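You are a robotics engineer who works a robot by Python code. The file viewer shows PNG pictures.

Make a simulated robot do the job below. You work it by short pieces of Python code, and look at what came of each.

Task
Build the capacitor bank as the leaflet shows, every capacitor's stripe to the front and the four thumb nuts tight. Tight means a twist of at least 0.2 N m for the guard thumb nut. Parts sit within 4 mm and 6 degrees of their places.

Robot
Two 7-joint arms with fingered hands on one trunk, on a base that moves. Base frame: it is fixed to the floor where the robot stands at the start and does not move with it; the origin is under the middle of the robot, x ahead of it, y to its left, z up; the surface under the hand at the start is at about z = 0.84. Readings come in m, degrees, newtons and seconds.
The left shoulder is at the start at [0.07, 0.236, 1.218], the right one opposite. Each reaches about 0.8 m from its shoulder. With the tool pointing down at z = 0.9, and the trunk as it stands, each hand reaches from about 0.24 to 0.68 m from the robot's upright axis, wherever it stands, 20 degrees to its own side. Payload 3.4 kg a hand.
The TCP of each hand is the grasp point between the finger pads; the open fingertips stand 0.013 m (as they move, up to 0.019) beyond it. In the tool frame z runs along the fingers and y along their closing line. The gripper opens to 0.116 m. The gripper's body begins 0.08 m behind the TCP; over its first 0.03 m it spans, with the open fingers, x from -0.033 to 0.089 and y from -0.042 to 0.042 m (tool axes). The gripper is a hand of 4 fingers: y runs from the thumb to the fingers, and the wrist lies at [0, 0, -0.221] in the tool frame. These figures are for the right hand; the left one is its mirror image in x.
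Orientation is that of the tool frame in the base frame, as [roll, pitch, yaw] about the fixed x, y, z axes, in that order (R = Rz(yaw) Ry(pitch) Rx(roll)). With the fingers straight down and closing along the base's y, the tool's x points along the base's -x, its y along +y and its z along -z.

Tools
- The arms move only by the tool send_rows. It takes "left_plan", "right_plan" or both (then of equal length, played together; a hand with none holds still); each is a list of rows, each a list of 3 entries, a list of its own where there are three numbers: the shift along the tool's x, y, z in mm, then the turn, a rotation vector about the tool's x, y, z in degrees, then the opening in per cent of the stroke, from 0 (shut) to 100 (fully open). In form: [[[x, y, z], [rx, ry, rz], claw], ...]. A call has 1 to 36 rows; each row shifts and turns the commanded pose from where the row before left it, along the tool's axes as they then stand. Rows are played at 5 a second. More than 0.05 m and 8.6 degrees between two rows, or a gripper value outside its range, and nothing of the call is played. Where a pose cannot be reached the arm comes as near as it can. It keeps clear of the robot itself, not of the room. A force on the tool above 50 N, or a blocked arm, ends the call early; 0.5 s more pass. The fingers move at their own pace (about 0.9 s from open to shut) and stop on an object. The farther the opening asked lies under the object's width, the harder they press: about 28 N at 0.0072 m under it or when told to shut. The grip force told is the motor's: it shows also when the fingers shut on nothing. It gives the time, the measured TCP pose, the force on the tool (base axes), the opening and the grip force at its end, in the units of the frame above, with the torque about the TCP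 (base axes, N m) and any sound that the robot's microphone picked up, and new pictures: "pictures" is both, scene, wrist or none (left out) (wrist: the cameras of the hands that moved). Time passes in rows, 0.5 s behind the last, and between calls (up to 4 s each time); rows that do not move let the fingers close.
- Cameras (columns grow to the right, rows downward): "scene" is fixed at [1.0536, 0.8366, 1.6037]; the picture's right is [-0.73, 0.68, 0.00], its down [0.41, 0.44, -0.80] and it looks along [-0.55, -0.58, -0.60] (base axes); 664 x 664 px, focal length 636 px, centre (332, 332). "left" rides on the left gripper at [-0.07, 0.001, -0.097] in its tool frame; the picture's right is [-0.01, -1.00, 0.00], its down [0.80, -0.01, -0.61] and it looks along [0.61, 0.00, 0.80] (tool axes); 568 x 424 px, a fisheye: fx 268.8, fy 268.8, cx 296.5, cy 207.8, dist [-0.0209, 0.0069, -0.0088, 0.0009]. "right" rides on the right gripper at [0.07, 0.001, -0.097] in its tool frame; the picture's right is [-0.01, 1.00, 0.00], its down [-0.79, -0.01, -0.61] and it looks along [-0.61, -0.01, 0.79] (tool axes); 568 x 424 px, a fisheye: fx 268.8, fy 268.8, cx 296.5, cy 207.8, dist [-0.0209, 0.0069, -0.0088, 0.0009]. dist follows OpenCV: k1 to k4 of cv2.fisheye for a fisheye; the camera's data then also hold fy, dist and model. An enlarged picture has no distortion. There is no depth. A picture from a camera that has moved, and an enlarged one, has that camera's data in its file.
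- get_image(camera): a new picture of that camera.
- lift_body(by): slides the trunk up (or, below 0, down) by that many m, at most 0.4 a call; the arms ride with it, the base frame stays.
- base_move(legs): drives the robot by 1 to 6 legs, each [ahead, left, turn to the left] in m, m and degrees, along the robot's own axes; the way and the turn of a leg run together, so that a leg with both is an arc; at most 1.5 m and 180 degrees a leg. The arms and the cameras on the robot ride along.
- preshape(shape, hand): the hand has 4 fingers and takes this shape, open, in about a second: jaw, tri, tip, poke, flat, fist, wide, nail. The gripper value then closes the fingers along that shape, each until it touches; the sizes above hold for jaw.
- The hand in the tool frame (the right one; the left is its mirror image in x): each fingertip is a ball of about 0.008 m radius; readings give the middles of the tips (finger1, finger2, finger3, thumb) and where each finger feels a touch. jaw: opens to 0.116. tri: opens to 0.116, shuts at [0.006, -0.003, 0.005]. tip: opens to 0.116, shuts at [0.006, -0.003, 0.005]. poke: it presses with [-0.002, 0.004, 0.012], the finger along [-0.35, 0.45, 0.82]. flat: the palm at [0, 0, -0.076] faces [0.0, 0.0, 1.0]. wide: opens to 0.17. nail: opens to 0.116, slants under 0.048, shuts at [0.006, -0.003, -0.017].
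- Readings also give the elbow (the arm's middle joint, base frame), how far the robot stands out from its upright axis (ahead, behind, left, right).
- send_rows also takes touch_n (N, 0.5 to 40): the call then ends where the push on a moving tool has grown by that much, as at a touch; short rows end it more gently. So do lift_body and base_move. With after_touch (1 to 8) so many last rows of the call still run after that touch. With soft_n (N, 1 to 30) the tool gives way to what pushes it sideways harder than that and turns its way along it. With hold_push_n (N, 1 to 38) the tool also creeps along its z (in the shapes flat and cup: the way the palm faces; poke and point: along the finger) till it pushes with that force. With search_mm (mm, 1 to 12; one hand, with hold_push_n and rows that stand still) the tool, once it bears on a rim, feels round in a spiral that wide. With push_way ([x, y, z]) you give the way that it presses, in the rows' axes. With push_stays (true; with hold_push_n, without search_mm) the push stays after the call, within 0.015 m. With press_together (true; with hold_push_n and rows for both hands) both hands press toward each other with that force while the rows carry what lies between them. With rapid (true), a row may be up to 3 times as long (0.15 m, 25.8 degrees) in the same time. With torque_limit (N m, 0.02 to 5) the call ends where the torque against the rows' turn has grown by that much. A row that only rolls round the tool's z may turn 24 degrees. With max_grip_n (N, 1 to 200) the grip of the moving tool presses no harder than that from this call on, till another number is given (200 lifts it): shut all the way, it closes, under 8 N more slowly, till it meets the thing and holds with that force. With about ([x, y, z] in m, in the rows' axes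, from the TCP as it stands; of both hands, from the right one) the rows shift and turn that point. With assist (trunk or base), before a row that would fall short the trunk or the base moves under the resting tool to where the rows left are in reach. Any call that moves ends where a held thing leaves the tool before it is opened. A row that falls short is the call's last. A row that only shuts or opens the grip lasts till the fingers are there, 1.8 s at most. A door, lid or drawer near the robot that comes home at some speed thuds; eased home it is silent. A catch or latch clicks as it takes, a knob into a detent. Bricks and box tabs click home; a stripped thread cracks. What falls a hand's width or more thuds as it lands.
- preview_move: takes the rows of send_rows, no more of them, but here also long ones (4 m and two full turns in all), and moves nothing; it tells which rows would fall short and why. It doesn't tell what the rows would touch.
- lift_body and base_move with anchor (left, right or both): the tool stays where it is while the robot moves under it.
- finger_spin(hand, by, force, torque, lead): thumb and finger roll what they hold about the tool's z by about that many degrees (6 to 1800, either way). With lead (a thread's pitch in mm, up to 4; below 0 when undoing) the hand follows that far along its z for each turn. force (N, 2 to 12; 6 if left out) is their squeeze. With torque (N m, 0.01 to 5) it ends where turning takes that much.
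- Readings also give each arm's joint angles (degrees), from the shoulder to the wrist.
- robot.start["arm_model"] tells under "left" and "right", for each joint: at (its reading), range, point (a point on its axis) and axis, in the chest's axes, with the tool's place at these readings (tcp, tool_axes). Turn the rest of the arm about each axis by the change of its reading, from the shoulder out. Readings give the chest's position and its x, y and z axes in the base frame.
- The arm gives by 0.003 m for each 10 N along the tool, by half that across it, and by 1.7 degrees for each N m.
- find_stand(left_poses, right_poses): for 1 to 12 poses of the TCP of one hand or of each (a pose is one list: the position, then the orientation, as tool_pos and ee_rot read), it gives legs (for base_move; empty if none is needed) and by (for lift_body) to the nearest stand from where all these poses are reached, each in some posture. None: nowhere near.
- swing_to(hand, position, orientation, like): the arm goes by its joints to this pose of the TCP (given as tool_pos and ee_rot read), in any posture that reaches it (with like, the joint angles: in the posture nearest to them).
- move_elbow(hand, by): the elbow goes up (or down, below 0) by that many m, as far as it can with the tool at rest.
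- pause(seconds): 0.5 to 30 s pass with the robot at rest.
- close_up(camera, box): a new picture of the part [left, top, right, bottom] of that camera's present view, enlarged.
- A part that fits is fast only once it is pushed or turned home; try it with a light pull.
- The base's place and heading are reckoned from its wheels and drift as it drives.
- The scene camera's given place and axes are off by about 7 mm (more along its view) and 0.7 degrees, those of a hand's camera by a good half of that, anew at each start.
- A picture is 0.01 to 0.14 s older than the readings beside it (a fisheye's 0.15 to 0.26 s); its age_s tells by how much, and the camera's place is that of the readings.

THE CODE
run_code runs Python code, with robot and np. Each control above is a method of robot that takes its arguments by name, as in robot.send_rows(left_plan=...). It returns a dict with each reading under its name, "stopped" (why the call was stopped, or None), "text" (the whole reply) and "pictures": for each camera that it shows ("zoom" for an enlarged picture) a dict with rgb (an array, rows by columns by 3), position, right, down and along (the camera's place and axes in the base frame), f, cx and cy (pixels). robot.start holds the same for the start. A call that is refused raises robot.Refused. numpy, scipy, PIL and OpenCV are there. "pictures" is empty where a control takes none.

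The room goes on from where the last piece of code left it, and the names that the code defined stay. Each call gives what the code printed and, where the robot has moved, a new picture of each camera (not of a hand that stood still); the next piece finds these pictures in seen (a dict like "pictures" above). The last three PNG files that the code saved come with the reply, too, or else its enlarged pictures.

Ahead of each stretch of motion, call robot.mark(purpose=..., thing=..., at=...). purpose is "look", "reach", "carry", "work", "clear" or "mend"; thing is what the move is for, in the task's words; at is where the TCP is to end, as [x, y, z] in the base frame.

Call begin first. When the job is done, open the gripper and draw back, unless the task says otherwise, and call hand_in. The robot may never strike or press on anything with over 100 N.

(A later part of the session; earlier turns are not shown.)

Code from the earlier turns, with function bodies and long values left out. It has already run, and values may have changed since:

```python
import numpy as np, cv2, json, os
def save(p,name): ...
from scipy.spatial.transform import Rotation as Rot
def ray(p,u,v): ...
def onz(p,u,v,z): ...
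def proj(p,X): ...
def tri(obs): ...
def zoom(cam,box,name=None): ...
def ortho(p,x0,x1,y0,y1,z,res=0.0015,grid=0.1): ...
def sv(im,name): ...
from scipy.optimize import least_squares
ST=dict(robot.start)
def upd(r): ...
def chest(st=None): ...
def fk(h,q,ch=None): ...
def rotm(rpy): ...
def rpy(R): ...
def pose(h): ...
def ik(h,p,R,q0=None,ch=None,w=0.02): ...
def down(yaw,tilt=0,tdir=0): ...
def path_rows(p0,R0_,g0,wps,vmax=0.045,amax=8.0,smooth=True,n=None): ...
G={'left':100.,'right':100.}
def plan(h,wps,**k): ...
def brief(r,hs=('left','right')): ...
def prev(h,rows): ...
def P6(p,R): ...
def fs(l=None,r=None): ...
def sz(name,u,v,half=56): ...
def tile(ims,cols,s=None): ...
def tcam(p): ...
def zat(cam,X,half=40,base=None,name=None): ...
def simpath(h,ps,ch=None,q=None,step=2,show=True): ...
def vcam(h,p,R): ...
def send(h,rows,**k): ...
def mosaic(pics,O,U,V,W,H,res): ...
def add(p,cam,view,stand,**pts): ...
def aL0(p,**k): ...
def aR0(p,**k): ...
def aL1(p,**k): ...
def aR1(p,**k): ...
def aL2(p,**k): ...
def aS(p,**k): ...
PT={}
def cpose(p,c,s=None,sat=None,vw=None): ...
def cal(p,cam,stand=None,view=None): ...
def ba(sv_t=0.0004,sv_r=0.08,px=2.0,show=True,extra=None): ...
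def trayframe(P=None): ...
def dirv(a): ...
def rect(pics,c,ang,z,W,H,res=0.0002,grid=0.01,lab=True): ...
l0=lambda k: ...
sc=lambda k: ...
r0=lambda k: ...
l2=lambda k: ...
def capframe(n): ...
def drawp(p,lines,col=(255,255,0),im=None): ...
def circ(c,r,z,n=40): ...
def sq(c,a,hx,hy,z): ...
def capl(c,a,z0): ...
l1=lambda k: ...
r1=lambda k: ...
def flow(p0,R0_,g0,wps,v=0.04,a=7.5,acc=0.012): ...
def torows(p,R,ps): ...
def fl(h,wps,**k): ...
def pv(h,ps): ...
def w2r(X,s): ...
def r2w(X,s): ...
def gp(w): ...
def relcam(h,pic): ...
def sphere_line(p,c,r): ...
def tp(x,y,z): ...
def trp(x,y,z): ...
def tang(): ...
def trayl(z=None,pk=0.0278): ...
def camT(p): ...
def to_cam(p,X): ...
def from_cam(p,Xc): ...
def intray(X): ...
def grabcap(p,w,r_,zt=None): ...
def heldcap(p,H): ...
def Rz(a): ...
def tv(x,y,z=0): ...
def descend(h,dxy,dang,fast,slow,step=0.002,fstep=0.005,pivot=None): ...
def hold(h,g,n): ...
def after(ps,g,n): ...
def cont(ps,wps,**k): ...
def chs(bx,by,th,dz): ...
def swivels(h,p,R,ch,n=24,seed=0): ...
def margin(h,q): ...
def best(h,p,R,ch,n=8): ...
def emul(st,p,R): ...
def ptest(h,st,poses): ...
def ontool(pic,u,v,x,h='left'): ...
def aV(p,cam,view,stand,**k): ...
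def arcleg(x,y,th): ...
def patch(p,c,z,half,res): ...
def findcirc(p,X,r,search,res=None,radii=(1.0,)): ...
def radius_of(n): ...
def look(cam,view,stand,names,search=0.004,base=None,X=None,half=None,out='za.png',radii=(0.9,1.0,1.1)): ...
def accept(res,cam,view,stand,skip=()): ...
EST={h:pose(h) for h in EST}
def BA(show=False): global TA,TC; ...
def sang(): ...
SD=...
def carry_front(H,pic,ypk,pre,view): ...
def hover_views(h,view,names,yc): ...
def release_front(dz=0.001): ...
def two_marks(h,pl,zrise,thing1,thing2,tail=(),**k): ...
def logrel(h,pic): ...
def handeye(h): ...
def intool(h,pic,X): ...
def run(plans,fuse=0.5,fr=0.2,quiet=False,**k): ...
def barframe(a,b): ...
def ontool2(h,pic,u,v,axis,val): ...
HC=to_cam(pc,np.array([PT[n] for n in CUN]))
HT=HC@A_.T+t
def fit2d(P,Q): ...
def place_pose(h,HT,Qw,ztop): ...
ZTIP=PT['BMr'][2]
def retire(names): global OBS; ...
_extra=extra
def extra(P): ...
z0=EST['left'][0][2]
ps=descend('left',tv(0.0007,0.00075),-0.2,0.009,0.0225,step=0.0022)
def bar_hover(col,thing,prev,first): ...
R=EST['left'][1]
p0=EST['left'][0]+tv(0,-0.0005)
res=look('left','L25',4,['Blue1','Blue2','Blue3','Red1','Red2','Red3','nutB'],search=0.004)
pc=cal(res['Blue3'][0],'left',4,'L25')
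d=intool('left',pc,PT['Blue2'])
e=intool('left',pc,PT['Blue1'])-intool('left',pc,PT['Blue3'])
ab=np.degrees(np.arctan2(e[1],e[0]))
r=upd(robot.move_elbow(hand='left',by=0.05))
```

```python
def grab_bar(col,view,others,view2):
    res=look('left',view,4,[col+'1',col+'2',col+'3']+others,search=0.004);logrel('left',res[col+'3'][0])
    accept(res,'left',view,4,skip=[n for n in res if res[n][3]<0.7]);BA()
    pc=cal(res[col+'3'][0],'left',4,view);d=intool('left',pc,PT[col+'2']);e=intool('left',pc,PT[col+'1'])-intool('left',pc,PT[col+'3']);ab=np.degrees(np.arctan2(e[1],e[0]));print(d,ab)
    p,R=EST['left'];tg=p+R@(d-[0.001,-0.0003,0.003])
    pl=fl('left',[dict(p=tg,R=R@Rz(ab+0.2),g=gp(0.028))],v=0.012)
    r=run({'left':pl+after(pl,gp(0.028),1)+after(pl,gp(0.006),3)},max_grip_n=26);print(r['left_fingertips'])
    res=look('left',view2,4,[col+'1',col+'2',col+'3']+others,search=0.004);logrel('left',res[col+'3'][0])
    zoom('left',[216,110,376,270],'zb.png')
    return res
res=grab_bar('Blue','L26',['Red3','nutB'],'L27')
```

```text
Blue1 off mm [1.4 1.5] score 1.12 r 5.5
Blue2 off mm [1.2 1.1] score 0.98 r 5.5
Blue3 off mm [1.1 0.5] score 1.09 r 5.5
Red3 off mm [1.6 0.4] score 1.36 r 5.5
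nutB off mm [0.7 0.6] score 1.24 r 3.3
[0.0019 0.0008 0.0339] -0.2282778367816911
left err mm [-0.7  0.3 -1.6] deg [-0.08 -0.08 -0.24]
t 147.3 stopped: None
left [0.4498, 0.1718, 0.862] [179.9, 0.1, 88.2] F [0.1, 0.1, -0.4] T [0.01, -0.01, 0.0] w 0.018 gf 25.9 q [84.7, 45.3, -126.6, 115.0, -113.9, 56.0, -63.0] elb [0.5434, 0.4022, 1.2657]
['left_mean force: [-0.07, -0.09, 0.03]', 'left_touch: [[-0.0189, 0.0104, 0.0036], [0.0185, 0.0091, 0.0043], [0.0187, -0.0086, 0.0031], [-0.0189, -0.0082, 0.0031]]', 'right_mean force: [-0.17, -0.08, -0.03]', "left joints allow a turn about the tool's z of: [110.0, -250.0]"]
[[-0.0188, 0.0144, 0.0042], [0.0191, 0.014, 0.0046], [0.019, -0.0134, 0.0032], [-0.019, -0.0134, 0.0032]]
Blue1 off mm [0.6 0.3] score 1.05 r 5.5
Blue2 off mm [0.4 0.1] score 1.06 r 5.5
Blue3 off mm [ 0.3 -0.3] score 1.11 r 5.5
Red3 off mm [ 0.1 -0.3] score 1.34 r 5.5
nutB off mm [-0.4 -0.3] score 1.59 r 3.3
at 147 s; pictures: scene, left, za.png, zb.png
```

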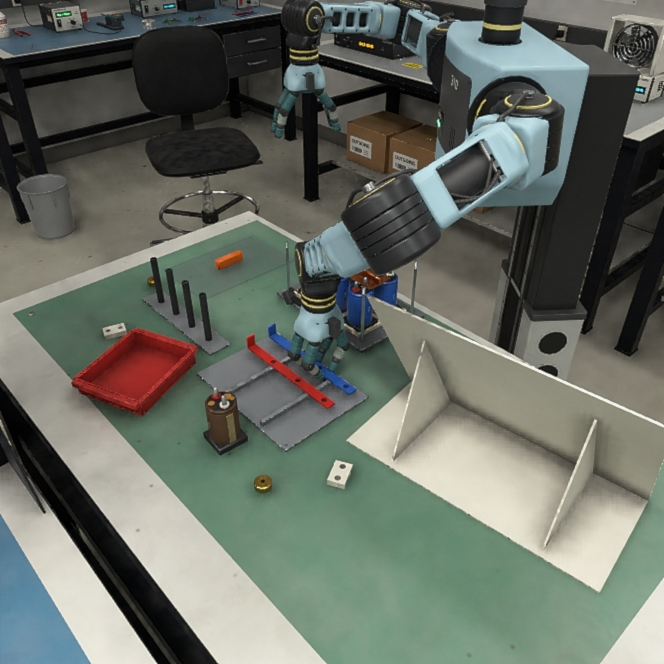

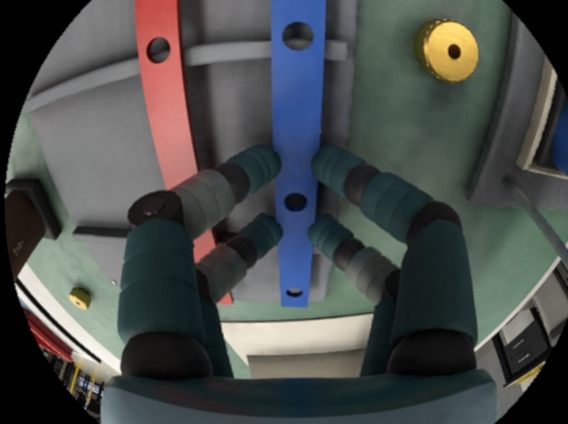

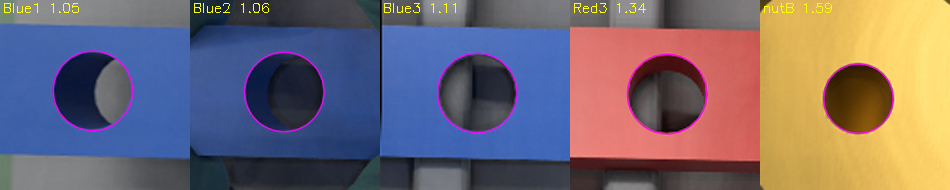

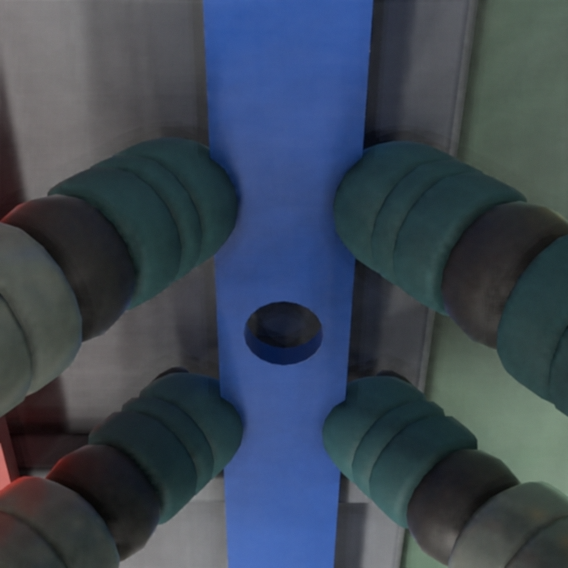

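```python
def carry_bar(col,res,view,TERM,thing,view2,extra_names):
    global HC,HT
    accept(res,'left',view,4,skip=[n for n in res if res[n][3]<0.7]);BA()
    N=[col+k for k in '123'];pc=cal(res[col+'3'][0],'left',4,view);HC=to_cam(pc,np.array([PT[n] for n in N]));t,A_=handeye('left');HT=HC@A_.T+t;print(HT.round(4))
    retire(N)
    ph,Rh=place_pose('left',HT,[PT[n] for n in TERM],ZTIP+0.016);print(ph,rpy(Rh));p0=EST['left'][0]
    pl=fl('left',[dict(p=p0+[0,0,0.02],r=0.005,v=0.012),dict(p=p0+[-0.005,-0.005,0.11],r=0.04),dict(p=trp(0.14,0.02,1.02),R=Rh,r=0.04),dict(p=[ph[0],ph[1],1.018],r=0.015),dict(p=ph,v=0.015)],v=0.035,acc=0.009)
    if pv('left',pl):
        robot.mark(purpose='carry',thing=thing,at=[float(ph[0]),float(ph[1]),0.958])
        r=run({'left':pl})
        res=look('left',view2,4,extra_names,search=0.004);logrel('left',res[extra_names[0]][0])
        zoom('left',[196,0,396,130],'zb.png');zoom('scene',[290,205,420,335],'zc.png')
        return res
res=carry_bar('Blue',res,'L27',['FLw','FMw','FRw'],'blue bar','L28',['FRw','FRr','BRw','BRr','PFR','PBR','FMw','FLw'])
```

```text
[[ 0.07   -0.0005  0.0023]
 [ 0.     -0.0002  0.0025]
 [-0.07   -0.0001  0.0028]]
[0.2078 0.0545 0.9766] [180.       0.      86.6667]
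18 rows; every row is in reach
left err mm [-0.1 -0.2 -0.1] deg [-0.27 -0.16 -0.13]
t 149.2 stopped: stopped in row 8 (left hand): the held thing left the tool; the commanded pose is now the measured one
left [0.4408, 0.1573, 0.9657] [179.8, 0.3, 88.1] F [0.1, 0.3, 0.0] T [-0.01, 0.01, 0.01] w 0.0102 gf 26.1 q [94.9, 50.2, -118.2, 125.9, -102.7, 68.2, -64.0] elb [0.5457, 0.4195, 1.3045]
["left joints allow a turn about the tool's z of: [110.0, -240.0]"]
FRw out of view
FRr out of view
BRw out of view
BRr out of view
PFR out of view
PBR out of view
FMw out of view
FLw out of view
Traceback (most recent call last):
  File "code75", line 15, in <module>
    res=carry_bar('Blue',res,'L27',['FLw','FMw','FRw'],'blue bar','L28',['FRw','FRr','BRw','BRr','PFR','PBR','FMw','FLw'])
  File "code75", line 12, in carry_bar
    res=look('left',view2,4,extra_names,search=0.004);logrel('left',res[extra_names[0]][0])
                                                                    ~~~^^^^^^^^^^^^^^^^
KeyError: 'FRw'
at 149 s; pictures: scene, left
```

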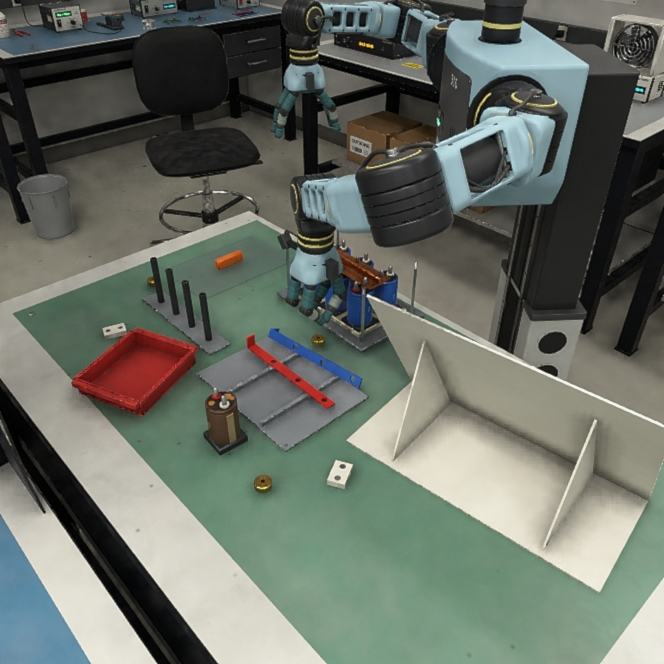

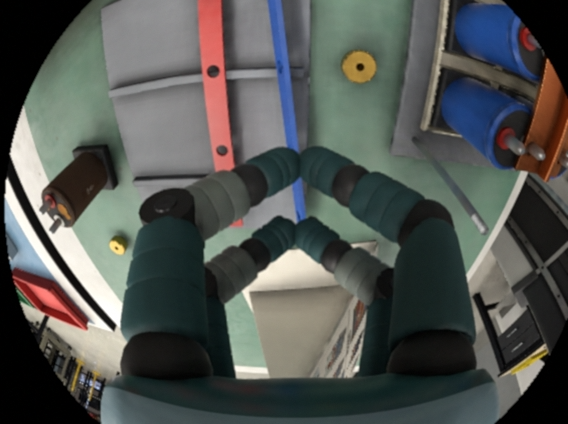

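```python
print(ST['text'])
M1=zoom('scene',[255,310,375,430],'za.png');M2=zoom('left',[220,0,360,140]);M3=zoom('left',[240,110,360,230]);M4=zoom('right',[170,240,290,360])
sv(tile([M2,M3,M4],3),'zb.png')
```

```text
t: 149.2
left_tool_pos: [0.4408, 0.1573, 0.9657]
left_ee_rot: [179.8, 0.3, 88.1]
left_ft_force: [0.1, 0.3, 0.0]
left_wrist_torque: [-0.01, 0.01, 0.01]
left_grip_width: 0.0102
left_grip_force: 26.1
left_shape: jaw
left_fingertips: [[-0.0186, 0.003, -0.0004], [0.0186, 0.0054, 0.0013], [0.0192, -0.0055, 0.0006], [-0.0186, -0.0066, 0.0024]]
left_joint angles: [94.9, 50.2, -118.2, 125.9, -102.7, 68.2, -64.0]
left_elbow: [0.5457, 0.4195, 1.3045]
right_tool_pos: [0.1236, -0.2179, 1.1302]
right_ee_rot: [179.9, 0.2, -116.7]
right_ft_force: [-0.1, -0.7, -0.3]
right_wrist_torque: [0.01, 0.01, -0.01]
right_grip_width: 0.1161
right_grip_force: 0.0
right_shape: jaw
right_fingertips: [[0.0185, 0.0653, 0.0055], [-0.0187, 0.0659, 0.0035], [-0.0194, -0.0654, 0.0041], [0.019, -0.0661, 0.0049]]
right_joint angles: [83.3, 86.9, -73.1, 128.2, -83.8, 98.1, 27.8]
right_elbow: [-0.1799, -0.1933, 1.3057]
left joints allow a turn about the tool's z of: [110.0, -240.0]
trunk travel left (down, up): [-0.807, 0.133]
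robot x, y, heading: [0.0643, 0.2651, -40.2]
stands out: [0.439, 0.263, 0.501, 0.573]
chest position: [0.0654, 0.263, 1.3029]
chest axes: [[0.7615, -0.6481, -0.0021], [0.6481, 0.7615, 0.0], [0.0016, -0.0014, 1.0]]
stopped in row 8 (left hand): the held thing left the tool; the commanded pose is now the measured one
at 149 s; pictures: za.png, zb.png
```

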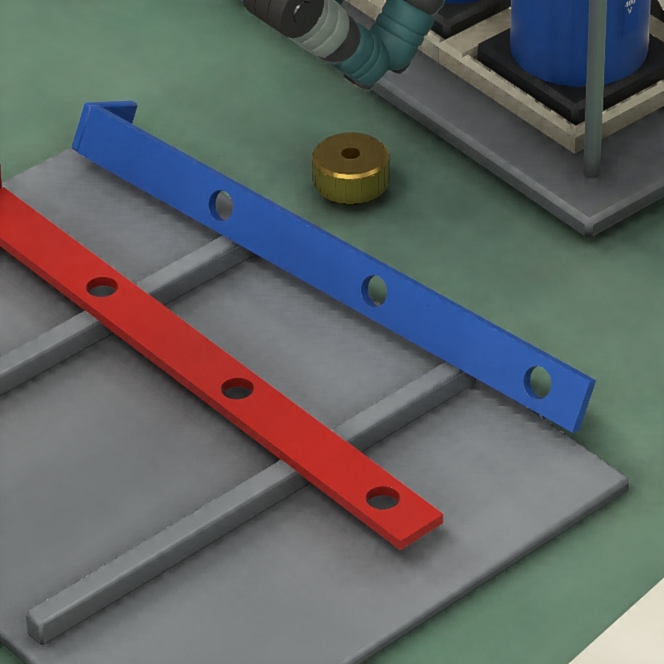

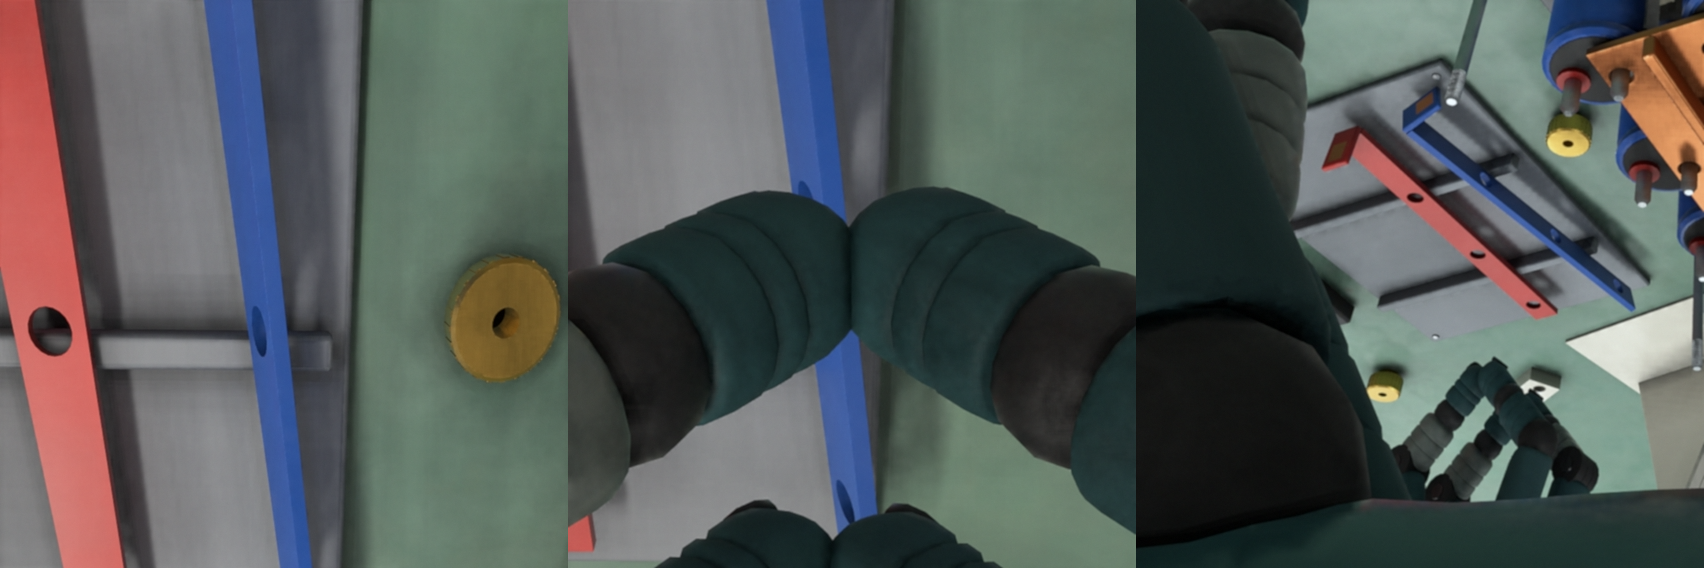

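```python
resM=look('left','L29',4,['Red2','Red3','nutB','nutA'],search=0.004,out='zc.png');accept(resM,'left','L29',4,skip=[n for n in resM if resM[n][3]<0.7]);BA()
m1=cal(M1,'scene');m2=cal(M2,'left',4,'L29');m3=cal(M3,'left',4,'L29')
# bar frame: origin middle hole on the top face, x across, y along (away from the tab), z up
TH=0.004
def barpts(x,P): return Rot.from_rotvec(x[3:]).apply(np.array(P,float))+x[:3]
def barl(x):
    L=[]
    for z in(0,-TH): L.append([[i,j,z] for i,j in((.009,.0875),(-.009,.0875),(-.009,-.14),(.009,-.14),(.009,.0875))])
    L.append([[.009,-.14,0],[.009,-.14,.024],[-.009,-.14,.024],[-.009,-.14,0]])
    for y in(.07,0,-.07): L.append(circ((0,y),0.0055,-TH,24))
    return [barpts(x,l) for l in L]
obsb=[(m1,(220,205),(0,-.07,-TH)),(m1,(373,291),(0,0,-TH)),(m1,(537,382),(0,.07,-TH)),(m1,(590,382),(.009,.0875,-TH)),(m1,(574,431),(-.009,.0875,-TH)),(m1,(84,107),(.009,-.14,-TH)),(m1,(72,150),(-.009,-.14,-TH)),(m1,(134,102),(.009,-.14,.024)),(m2,(258,332),(0,-.07,-TH))]
s=least_squares(lambda x:np.concatenate([proj(p,barpts(x,P))-uv for p,uv,P in obsb]),np.r_[0.45,0.18,0.866,0,-1.9,0],x_scale=0.01);xb=s.x;print(s.fun.round(1))
Rb=Rot.from_rotvec(xb[3:]).as_matrix();print(xb[:3],Rb)
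for n,P in dict(bot_back=(-.009,-.035,-TH),bot_front=(-.009,-.035,0),top_front=(.009,-.035,0),top_back=(.009,-.035,-TH),tabtip=(-.009,-.14,.024),rail2=(-.009,.035,0),rail1=(-.009,-.07,0)).items(): print(n,barpts(xb,P))
sv(tile([drawp(m1,barl(xb)),drawp(m2,barl(xb))],2,664),'za.png')
print('rail ends',onz(m2,330,335,0.8568),onz(m2,330,368,0.8568),onz(m1,35,612,0.8568),onz(m1,470,362,0.8568))
```

```text
Red2 off mm [-2.2 -0.2] score 0.35 r 4.95
Red3 off mm [-1.3  1.6] score 0.36 r 5.5
nutB off mm [2.9 1.6] score 0.23 r 3.0
nutA off mm [-0.1 -4. ] score 0.26 r 2.7
[ 2.7  1.9  2.9  0.7  2.7  0.3  1.1 -2.1 -0.2  0.9  1.9 -3.5  0.3  1.3
  5.6 -0.5 -8.6 -5.8]
[0.4456 0.1833 0.8747] [[-0.4475 -0.0772 -0.8909]
 [-0.0533  0.9968 -0.0596]
 [ 0.8927  0.0208 -0.4502]]
bot_back [0.4559 0.1492 0.8678]
bot_front [0.4523 0.1489 0.866 ]
top_front [0.4442 0.148  0.882 ]
top_back [0.4478 0.1482 0.8838]
tabtip [0.439  0.0428 0.853 ]
rail2 [0.4469 0.2187 0.8674]
rail1 [0.455  0.1141 0.8652]
rail ends [0.4364 0.1181 0.8568] [0.4363 0.1253 0.8568] [0.6105 0.206  0.8568] [0.4352 0.2136 0.8568]
at 149 s; pictures: zc.png, za.png
```

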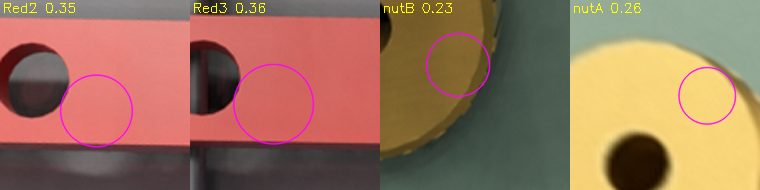

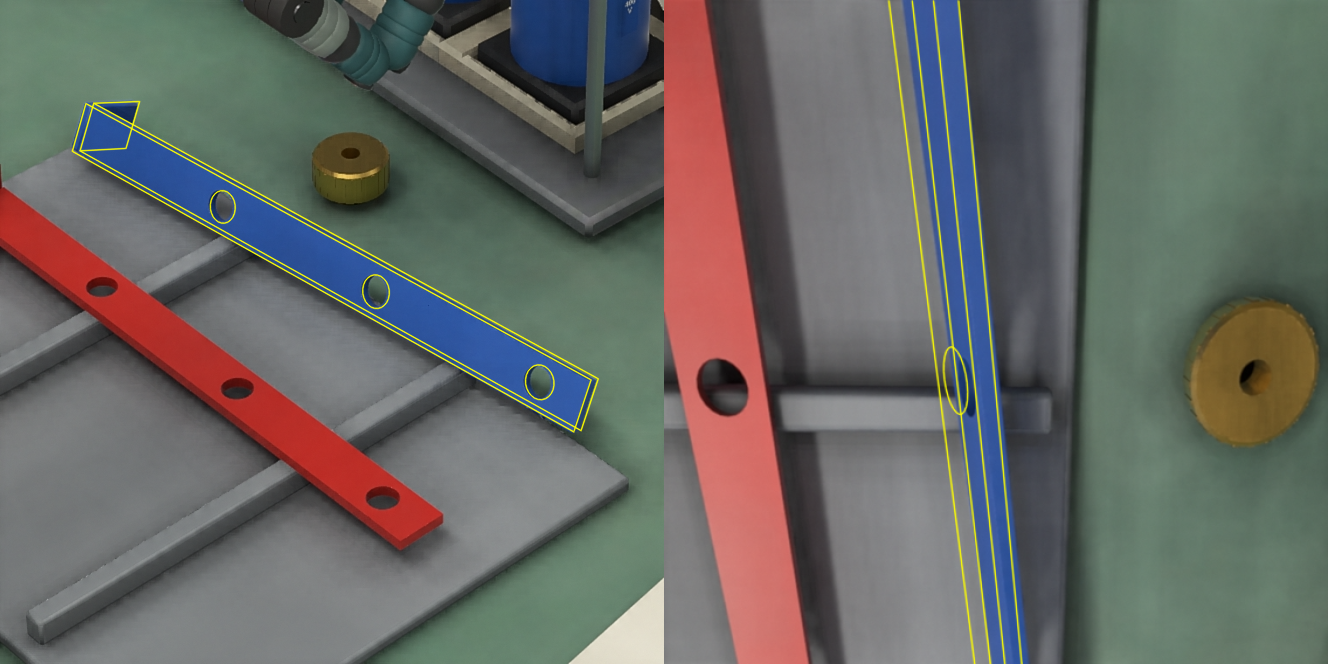

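```python
r=upd(robot.pause(seconds=0.5));brief(r,('left',))
EST['left']=(pose('left')[0],EST['left'][1])
resM=look('left','L30',4,['Red2','Red3','nutB','nutA'],search=0.006,out='zc.png')
M1=zoom('scene',[255,310,375,430]);M2=zoom('left',[220,0,360,140]);M3=zoom('left',[240,110,360,230])
sv(tile([M1,M2,M3],3,568),'za.png')
```

```text
t 149.8 stopped: None
left [0.4408, 0.1571, 0.9652] [179.8, 0.2, 88.2] F [-0.8, 1.0, 0.9] T [0.01, 0.0, 0.02] w 0.0081 gf 3.3 q [94.9, 50.2, -118.3, 125.8, -102.8, 68.2, -64.1] elb [0.5457, 0.4195, 1.3045]
Red2 off mm [-0.8 -0.9] score 1.29 r 5.5
Red3 off mm [-0.9 -1.1] score 1.27 r 5.5
nutB off mm [-1.2 -0.9] score 1.32 r 3.3
nutA off mm [-0.5 -0.9] score 1.47 r 3.0
at 150 s; pictures: scene, zc.png, za.png
```

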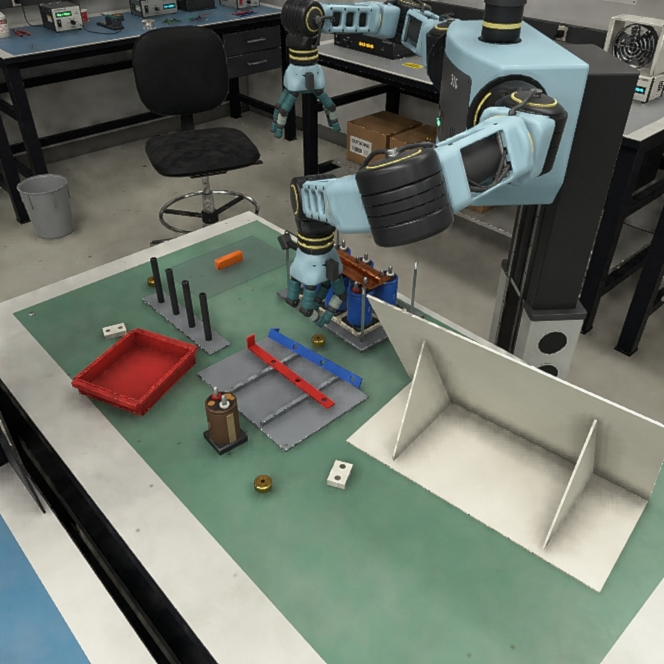

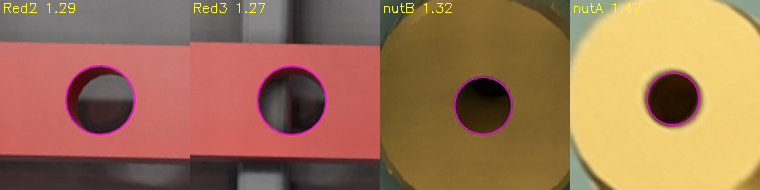

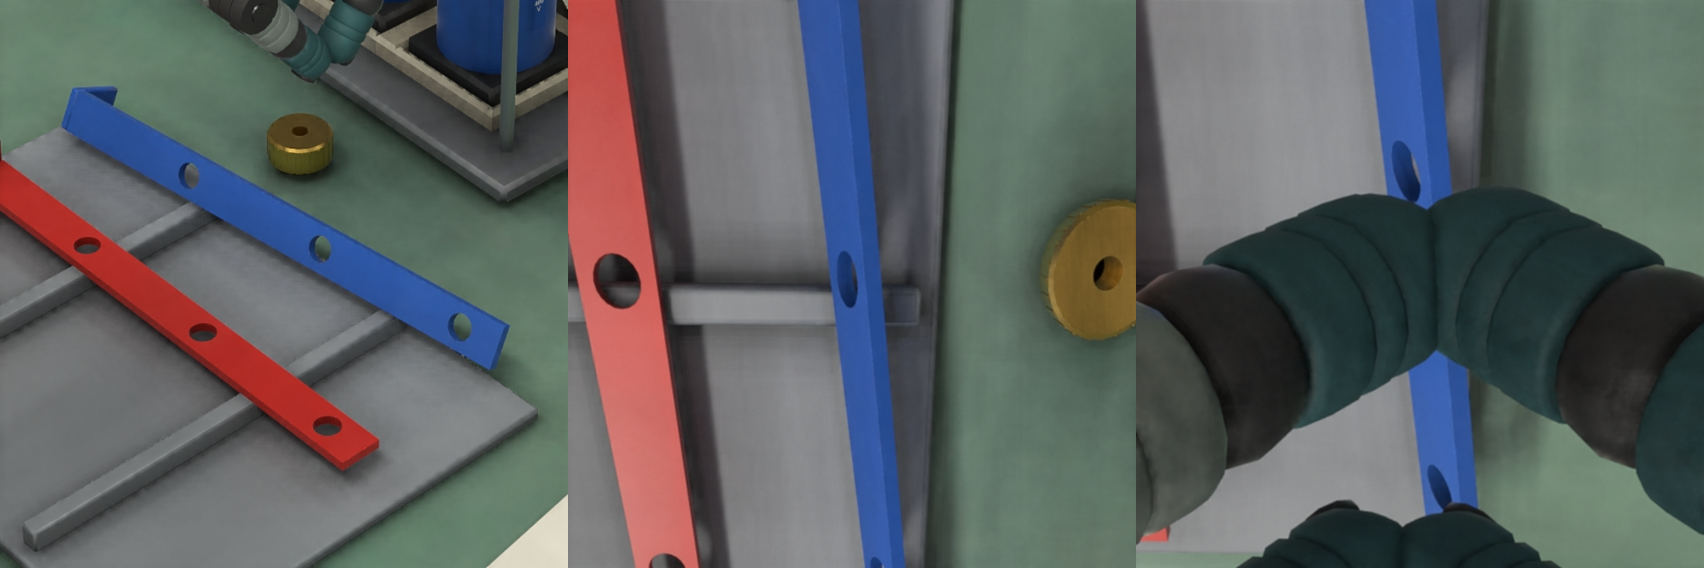

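```python
accept(resM,'left','L30',4);BA()
m1=cal(M1,'scene');m2=cal(M2,'left',4,'L30');m3=cal(M3,'left',4,'L30')
obsb=[(m1,)+o[1:] for o in obsb[:8]]+[(m2,(279,279),(0,-.07,-TH)),(m3,(270,171),(0,0,-TH))]
s=least_squares(lambda x:np.concatenate([proj(p,barpts(x,P))-uv for p,uv,P in obsb]),xb,x_scale=0.01);xb=s.x;print(s.fun.round(1))
Rb=Rot.from_rotvec(xb[3:]).as_matrix();print(xb[:3],Rb)
for n,P in dict(bot_back=(-.009,-.035,-TH),bot_front=(-.009,-.035,0),top_front=(.009,-.035,0),top_back=(.009,-.035,-TH),tabtip=(-.009,-.14,.024),rail2=(-.009,.035,0),rail1=(-.009,-.07,0)).items(): print(n,barpts(xb,P))
sv(tile([drawp(m1,barl(xb)),drawp(m2,barl(xb))],2,664),'za.png')
print('rail ends',onz(m2,351,288,0.8568),onz(m2,351,324,0.8568),onz(m1,30,608,0.8568),onz(m1,44,620,0.8568))
```

```text
[ 0.8  2.5  1.2  1.1  0.8  0.3 -1.  -1.8 -2.2  0.2 -0.8 -2.7 -2.3  1.4
  1.3 -0.7  0.1  0.8  0.8  0. ]
[0.4376 0.1739 0.8647] [[-0.4442 -0.0929 -0.8911]
 [-0.0467  0.9957 -0.0806]
 [ 0.8947  0.0058 -0.4466]]
bot_back [0.4484 0.1398 0.8582]
bot_front [0.4449 0.1395 0.8564]
top_front [0.4369 0.1386 0.8725]
top_back [0.4404 0.139  0.8743]
tabtip [0.4332 0.033  0.8451]
rail2 [0.4384 0.2092 0.8568]
rail1 [0.4481 0.1046 0.8562]
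rail ends [0.4312 0.1071 0.8568] [0.431  0.1144 0.8568] [0.6105 0.2035 0.8568] [0.6106 0.2104 0.8568]
at 150 s; pictures: za.png
```

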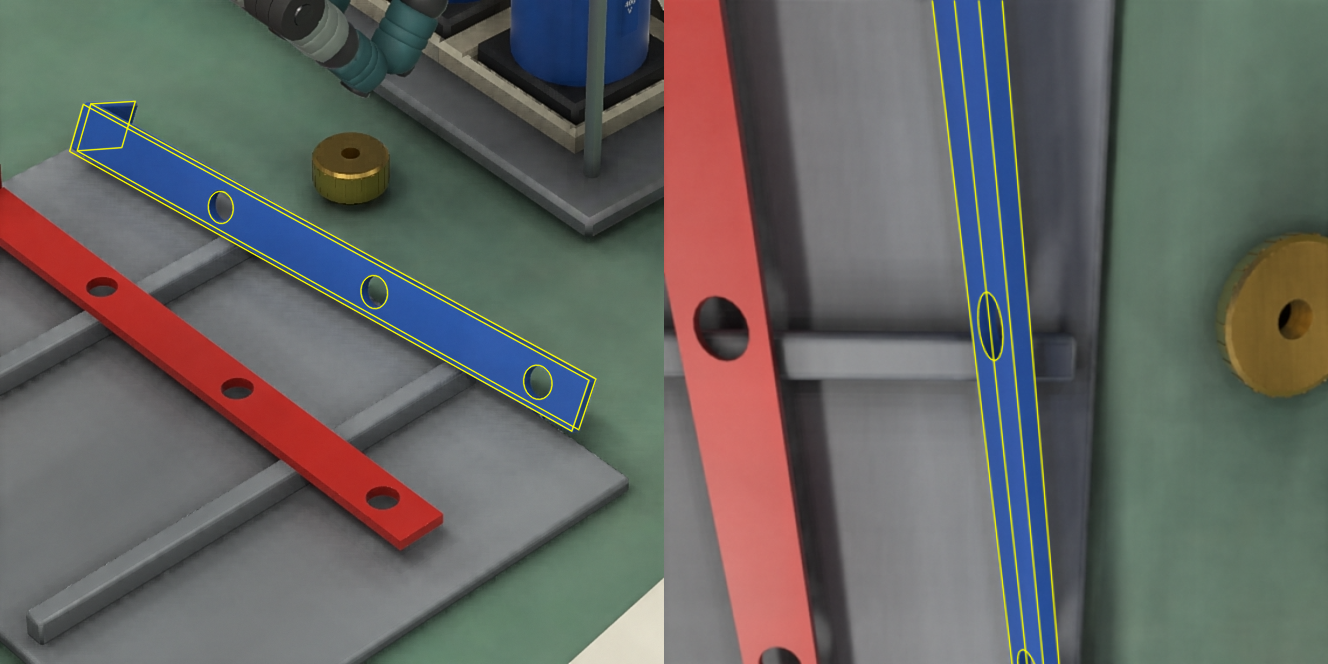

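```python
tf=barpts(xb,(.009,-.036,0));hd=np.degrees(np.arctan2(Rb[1,1],Rb[0,1]));nx=dirv(hd-90);print(tf,hd)
w=0.040;st=tf+nx*(w/2-0.011);st[2]=0.8785;en=st+nx*0.034
Rp=down(hd-sang());a,b=w2r(st,SD),w2r(en,SD)
robot.mark(purpose='mend',thing='blue bar',at=[float(x) for x in b])
pl=fl('left',[dict(p=a+[0,0,0.035],R=Rp,g=gp(w),r=0.015),dict(p=a,v=0.012)])
if pv('left',pl):
    r=run({'left':pl},max_grip_n=9)
    zoom('left',[196,90,396,290],'za.png');zoom('scene',[255,310,375,430],'zb.png')
```

```text
[0.437  0.1377 0.8725] 95.33193526327304
6 rows; every row is in reach
left err mm [ 0.7 -0.8  0.5] deg [-0.18 -0.22 -0.02]
t 151.4 stopped: None
left [0.446, 0.1331, 0.879] [179.8, 0.2, 95.0] F [0.6, 1.1, 0.4] T [-0.01, -0.01, -0.02] w 0.0397 gf 0.0 q [84.1, 40.1, -121.3, 111.3, -109.7, 59.5, -56.6] elb [0.5427, 0.3768, 1.2631]
["left joints allow a turn about the tool's z of: [120.0, -240.0]"]
at 151 s; pictures: scene, left, za.png, zb.png
```

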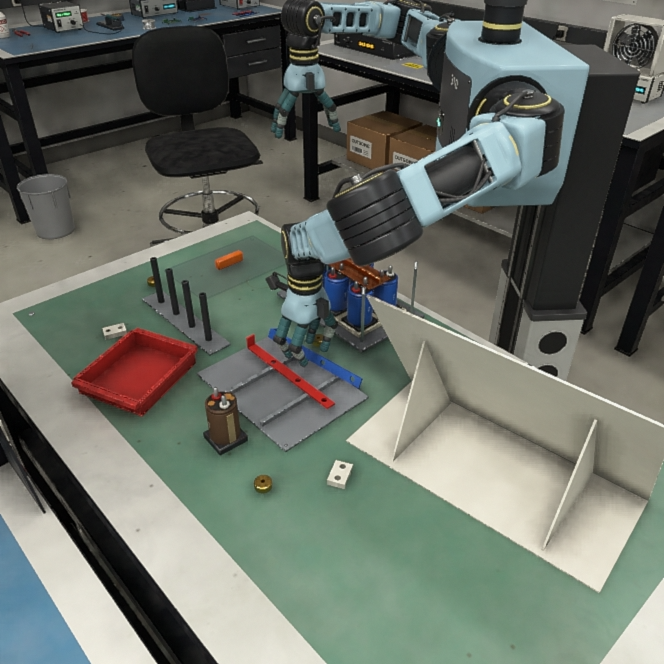

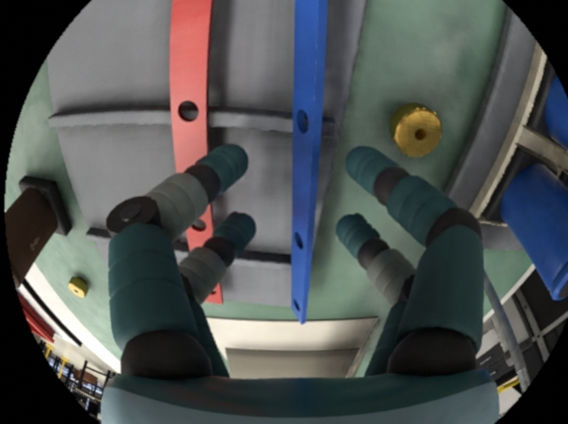

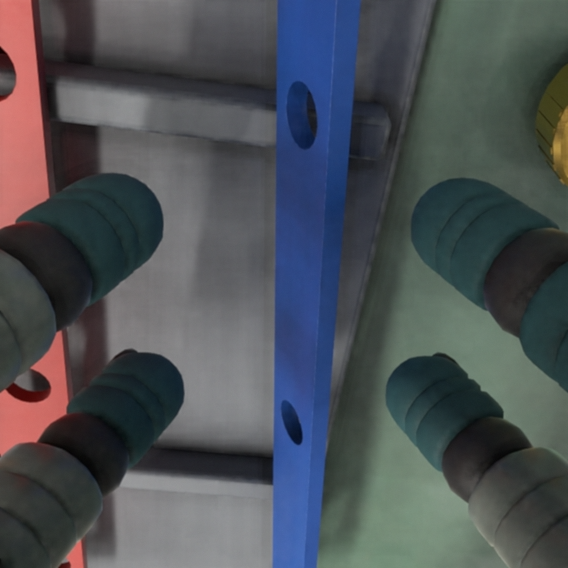

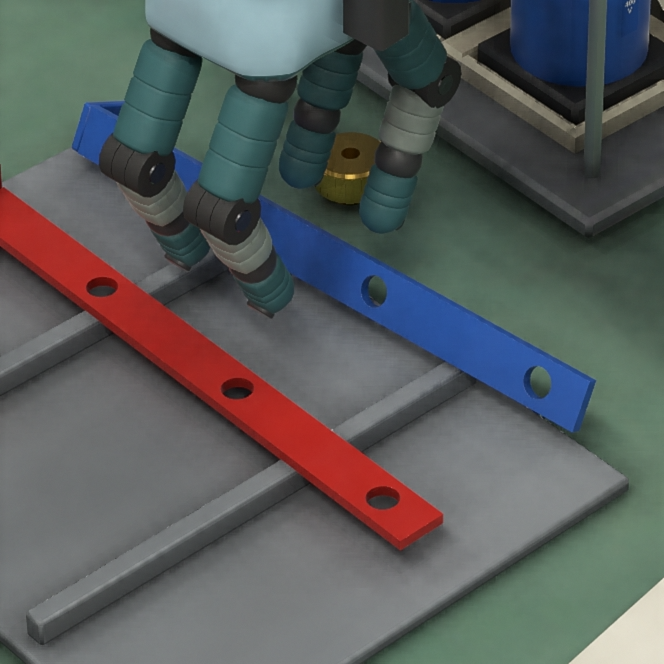

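```python
p,R=EST['left'];nr=dirv(hd-90-sang())
ps=[(p+nr*0.004-[0,0,0.0015],R,G['left']),(p+nr*0.008-[0,0,0.0025],R,G['left'])]+[(p+nr*s-[0,0,0.0025],R,G['left']) for s in np.arange(0.011,0.0351,0.003)]
r=run({'left':ps},touch_n=5)
zoom('left',[196,90,396,290],'za.png');zoom('scene',[240,310,360,430],'zb.png');
```

```text
left err mm [ 0.7 -0.3 -0.5] deg [-0.25 -0.18 -0.01]
t 154.1 stopped: None
left [0.4812, 0.1363, 0.8757] [179.8, 0.3, 95.0] F [0.4, -0.3, 0.2] T [0.01, 0.02, -0.01] w 0.0398 gf 0.1 q [84.3, 42.5, -121.1, 107.0, -106.7, 58.1, -64.0] elb [0.5446, 0.3839, 1.2656]
["left joints allow a turn about the tool's z of: [110.0, -240.0]"]
at 154 s; pictures: scene, left, za.png, zb.png
```

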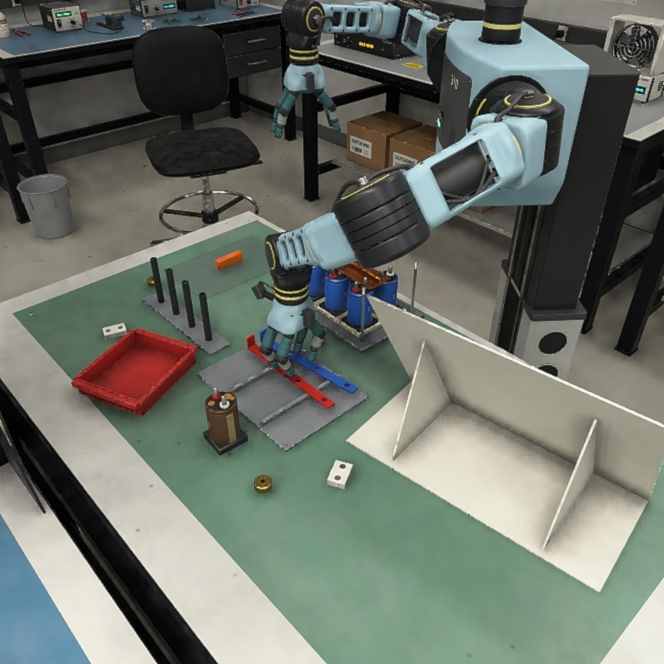

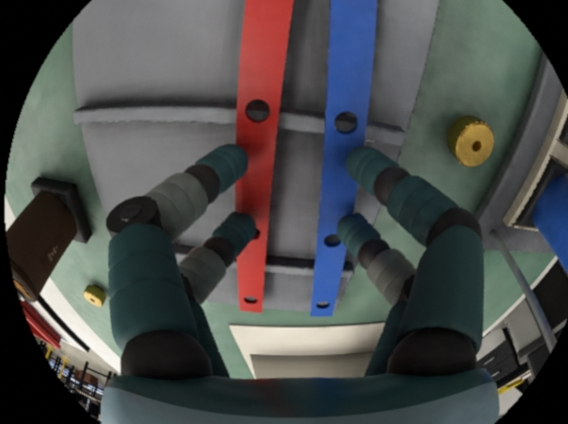

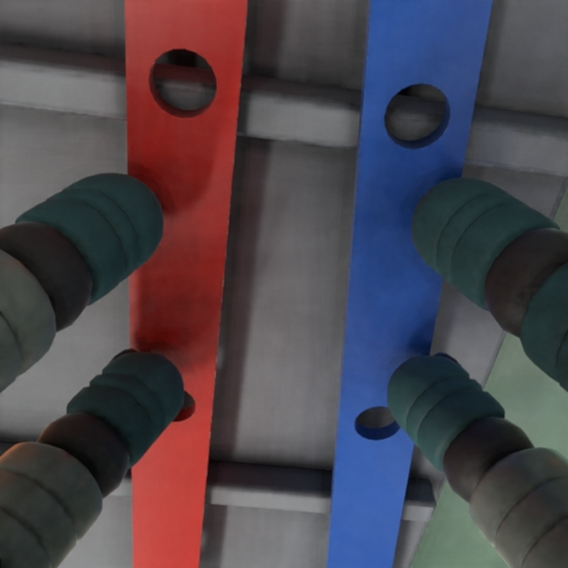

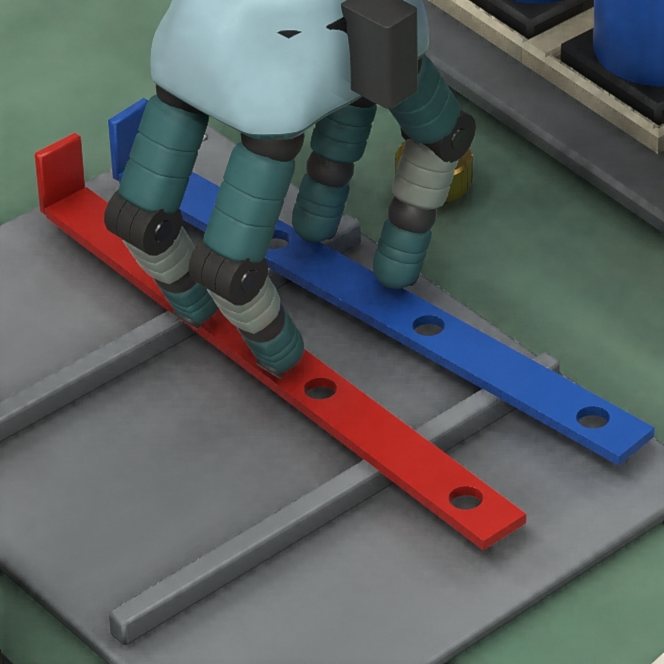

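```python
base=robot.get_image(camera='left')['pictures']['left'];bc=cal(base,'left',4);zb=PT['Red2'][2]
for n,(u,v) in dict(Blue3=(346,122),Blue2=(333,240),Blue1=(323,304)).items(): PT[n]=onz(bc,u,v,zb)
res=look('left','L31',4,['Blue1','Blue2','Blue3','Red1','Red3','nutB','nutA'],search=0.003,base=base)
PTs={n:PT[n].copy() for n in('Blue1','Blue2','Blue3')}
res_s=look('scene','S',0,['Blue1','Blue2'],search=0.004,out='zb.png')
```

```text
Blue1 off mm [-0.6  2. ] score 1.03 r 5.5
Blue2 off mm [0.  1.1] score 0.93 r 4.95
Blue3 off mm [-0.4  0.5] score 0.94 r 5.5
Red1 off mm [ 0.6 -2. ] score 1.06 r 5.5
Red3 off mm [ 0.5 -1. ] score 0.99 r 4.95
nutB off mm [ 1.8 -0.7] score 1.17 r 3.3
nutA off mm [-0.5 -2.1] score 1.34 r 3.0
Blue1 off mm [-2.   3.8] score 0.78 r 4.95
Blue2 off mm [-1.4  2.2] score 0.85 r 5.5
at 154 s; pictures: za.png, zb.png
```

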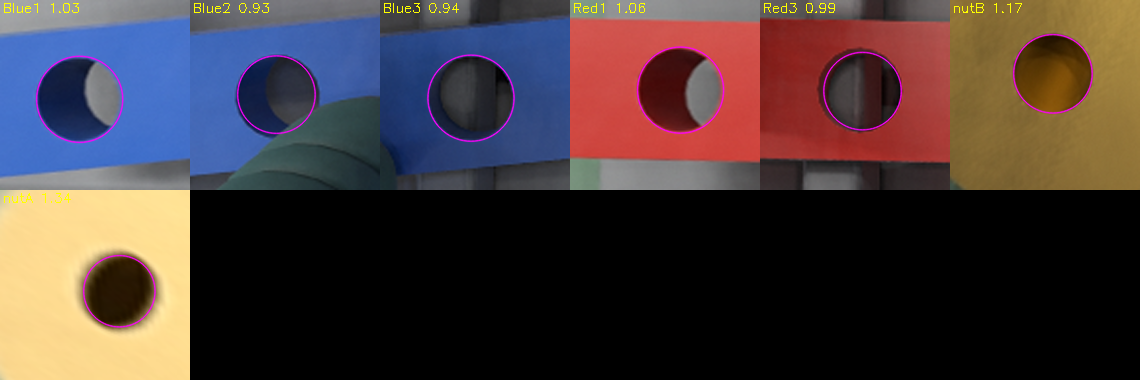

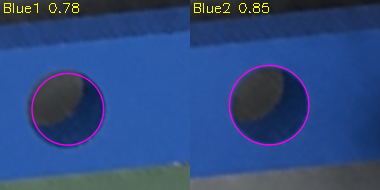

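```python
ren={'Blue1':'BluB1','Blue2':'BluB2','Blue3':'BluB3'}
accept({ren.get(n,n):v for n,v in res.items()},'left','L31',4,skip=('Red3',));accept({ren[n]:v for n,v in res_s.items()},'scene','S',0)
for n in ren: PT[ren[n]]=res[n][2].copy();del PT[n]
def extra(P):
    Q={(k[:-2] if k.endswith('_0') else k):v for k,v in P.items()};r=list(_extra(Q))
    for n in('BluB1','BluB2','BluB3'):
        if n in P: r.append((P[n][2]-Q['Red2'][2])/0.0003)
    return np.array(r)
BA();pc=cal(res['Blue3'][0],'left',4,'L31');PT['BluB3']=onz(pc,*res['Blue3'][1],PT['Red2'][2])
print([PT[k] for k in('BluB1','BluB2','BluB3')],np.linalg.norm(PT['BluB1']-PT['BluB3']))
def grip_target(pc,col,s=0.030):
    u=PT[col+'1']-PT[col+'3'];u/=np.linalg.norm(u);X=PT[col+'2']-u*s
    d=intool('left',pc,X);e=intool('left',pc,PT[col+'1'])-intool('left',pc,PT[col+'3']);ab=np.degrees(np.arctan2(e[1],e[0]));print('grip at',X,'tool',d,ab);return d,ab
d,ab=grip_target(pc,'BluB',0.0295)
p,R=EST['left'];tg=p+R@(d-[0,-0.0002,0.0012]);Rg=R@Rz(ab+0.1);print(tg)
robot.mark(purpose='reach',thing='blue bar',at=[float(x) for x in tg])
pl=fl('left',[dict(p=p+[-0.004,0,0.008],r=0.004),dict(p=[tg[0],tg[1],p[2]+0.008],R=Rg,g=gp(0.023),r=0.003),dict(p=[tg[0],tg[1],p[2]+0.002])],v=0.008)
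r=run({'left':pl})
res=look('left','L32',4,['BluB1','BluB2','BluB3','Red3','nutB'],search=0.003);logrel('left',res['BluB3'][0])
```

```text
[array([0.4485, 0.245 , 0.861 ]), array([0.4557, 0.1757, 0.861 ]), array([0.4624, 0.1058, 0.8609])] 0.1398893888162426
grip at [0.4586 0.1463 0.861 ] tool [ 0.0076 -0.0217  0.0155] -0.39251855991661116
[0.4588 0.1421 0.8616]
left err mm [ 0.4 -0.7 -1.4] deg [-0.2  -0.15 -0.3 ]
t 155.7 stopped: None
left [0.4592, 0.1414, 0.8766] [179.8, 0.3, 95.0] F [0.1, 0.2, 0.3] T [0.03, 0.0, 0.02] w 0.0242 gf 0.1 q [84.0, 42.7, -121.5, 111.2, -109.7, 59.0, -59.2] elb [0.5428, 0.386, 1.2644]
["left joints allow a turn about the tool's z of: [110.0, -240.0]"]
BluB1 off mm [1.1 0.8] score 0.99 r 5.5
BluB2 off mm [0.8 0.6] score 1.0 r 5.5
BluB3 off mm [1.1 0.9] score 1.02 r 5.5
Red3 off mm [1.  0.9] score 1.31 r 5.5
nutB off mm [1.2 0.8] score 1.16 r 3.3
at 156 s; pictures: scene, left, za.png
```

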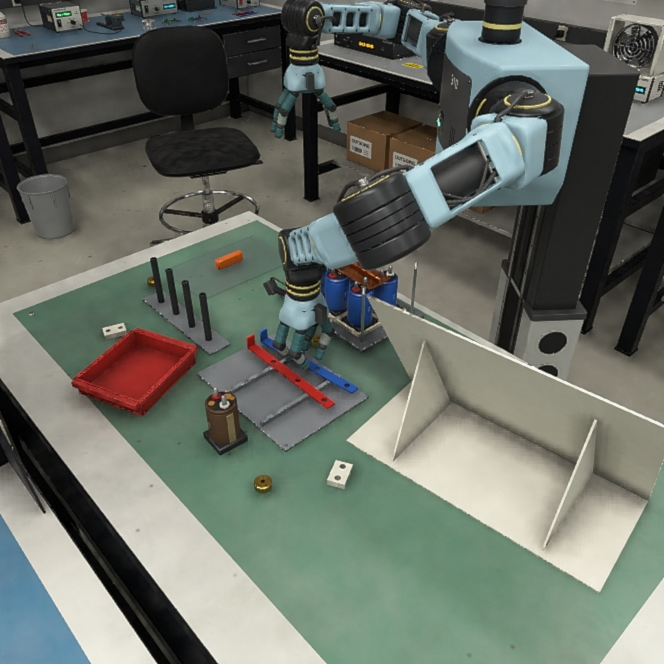

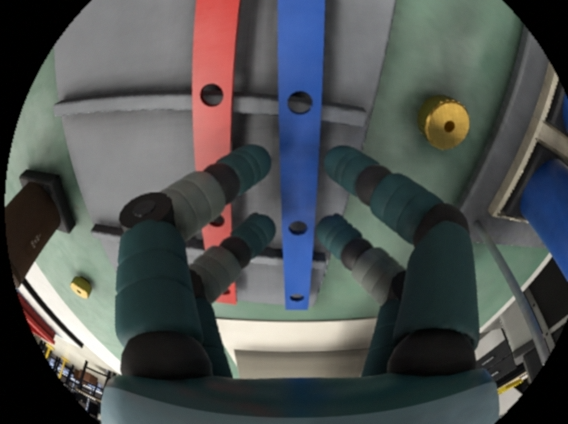

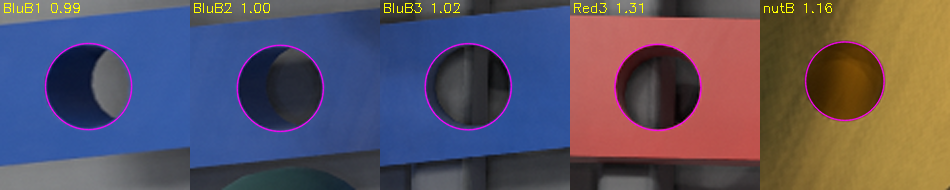

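```python
accept(res,'left','L32',4);BA();pc=cal(res['BluB3'][0],'left',4,'L32')
d,ab=grip_target(pc,'BluB',0.0295)
p,R=EST['left'];tg=p+R@(d-[0,-0.0002,0.0012]);Rg=R@Rz(ab+0.1)
pl=fl('left',[dict(p=tg,R=Rg)],v=0.006)
r=run({'left':pl+after(pl,gp(0.023),1)+after(pl,gp(0.014),4)},max_grip_n=9);print(r['left_fingertips'])
res=look('left','L33',4,['BluB1','BluB2','BluB3','Red3','nutB'],search=0.003);logrel('left',res['BluB3'][0])
zoom('left',[216,110,376,270],'zb.png');
```

```text
grip at [0.4586 0.1463 0.8609] tool [-0.0001 -0.0016  0.0176] -0.4069705354399333
left err mm [1.  1.3 0.2] deg [-0.04 -0.31 -0.05]
t 158.1 stopped: None
left [0.4586, 0.1427, 0.8611] [179.6, 0.2, 95.5] F [0.4, -0.1, -0.1] T [0.0, 0.01, 0.01] w 0.0172 gf 9.2 q [81.8, 41.3, -121.8, 109.0, -111.1, 57.6, -58.3] elb [0.5423, 0.382, 1.2527]
['left_mean force: [0.02, 0.1, -0.35]', 'left_touch: [[-0.0188, 0.0087, 0.0035], [0.0194, 0.0088, 0.0037], [0.0193, -0.0086, 0.0046], [-0.0189, -0.0091, 0.004]]', 'right_mean force: [-0.02, -0.11, -0.12]', "left joints allow a turn about the tool's z of: [120.0, -240.0]"]
[[-0.0187, 0.0146, 0.0036], [0.0188, 0.015, 0.0044], [0.0187, -0.0149, 0.0033], [-0.0194, -0.0136, 0.0042]]
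BluB1 off mm [-1.2 -0.6] score 1.06 r 5.5
BluB2 off mm [-0.7 -0.5] score 1.03 r 5.5
BluB3 off mm [-0.1 -0.2] score 1.03 r 4.95
Red3 off mm [-0.4  0.1] score 1.39 r 5.5
nutB off mm [0.7 0.1] score 1.19 r 3.3
at 158 s; pictures: scene, left, za.png, zb.png
```

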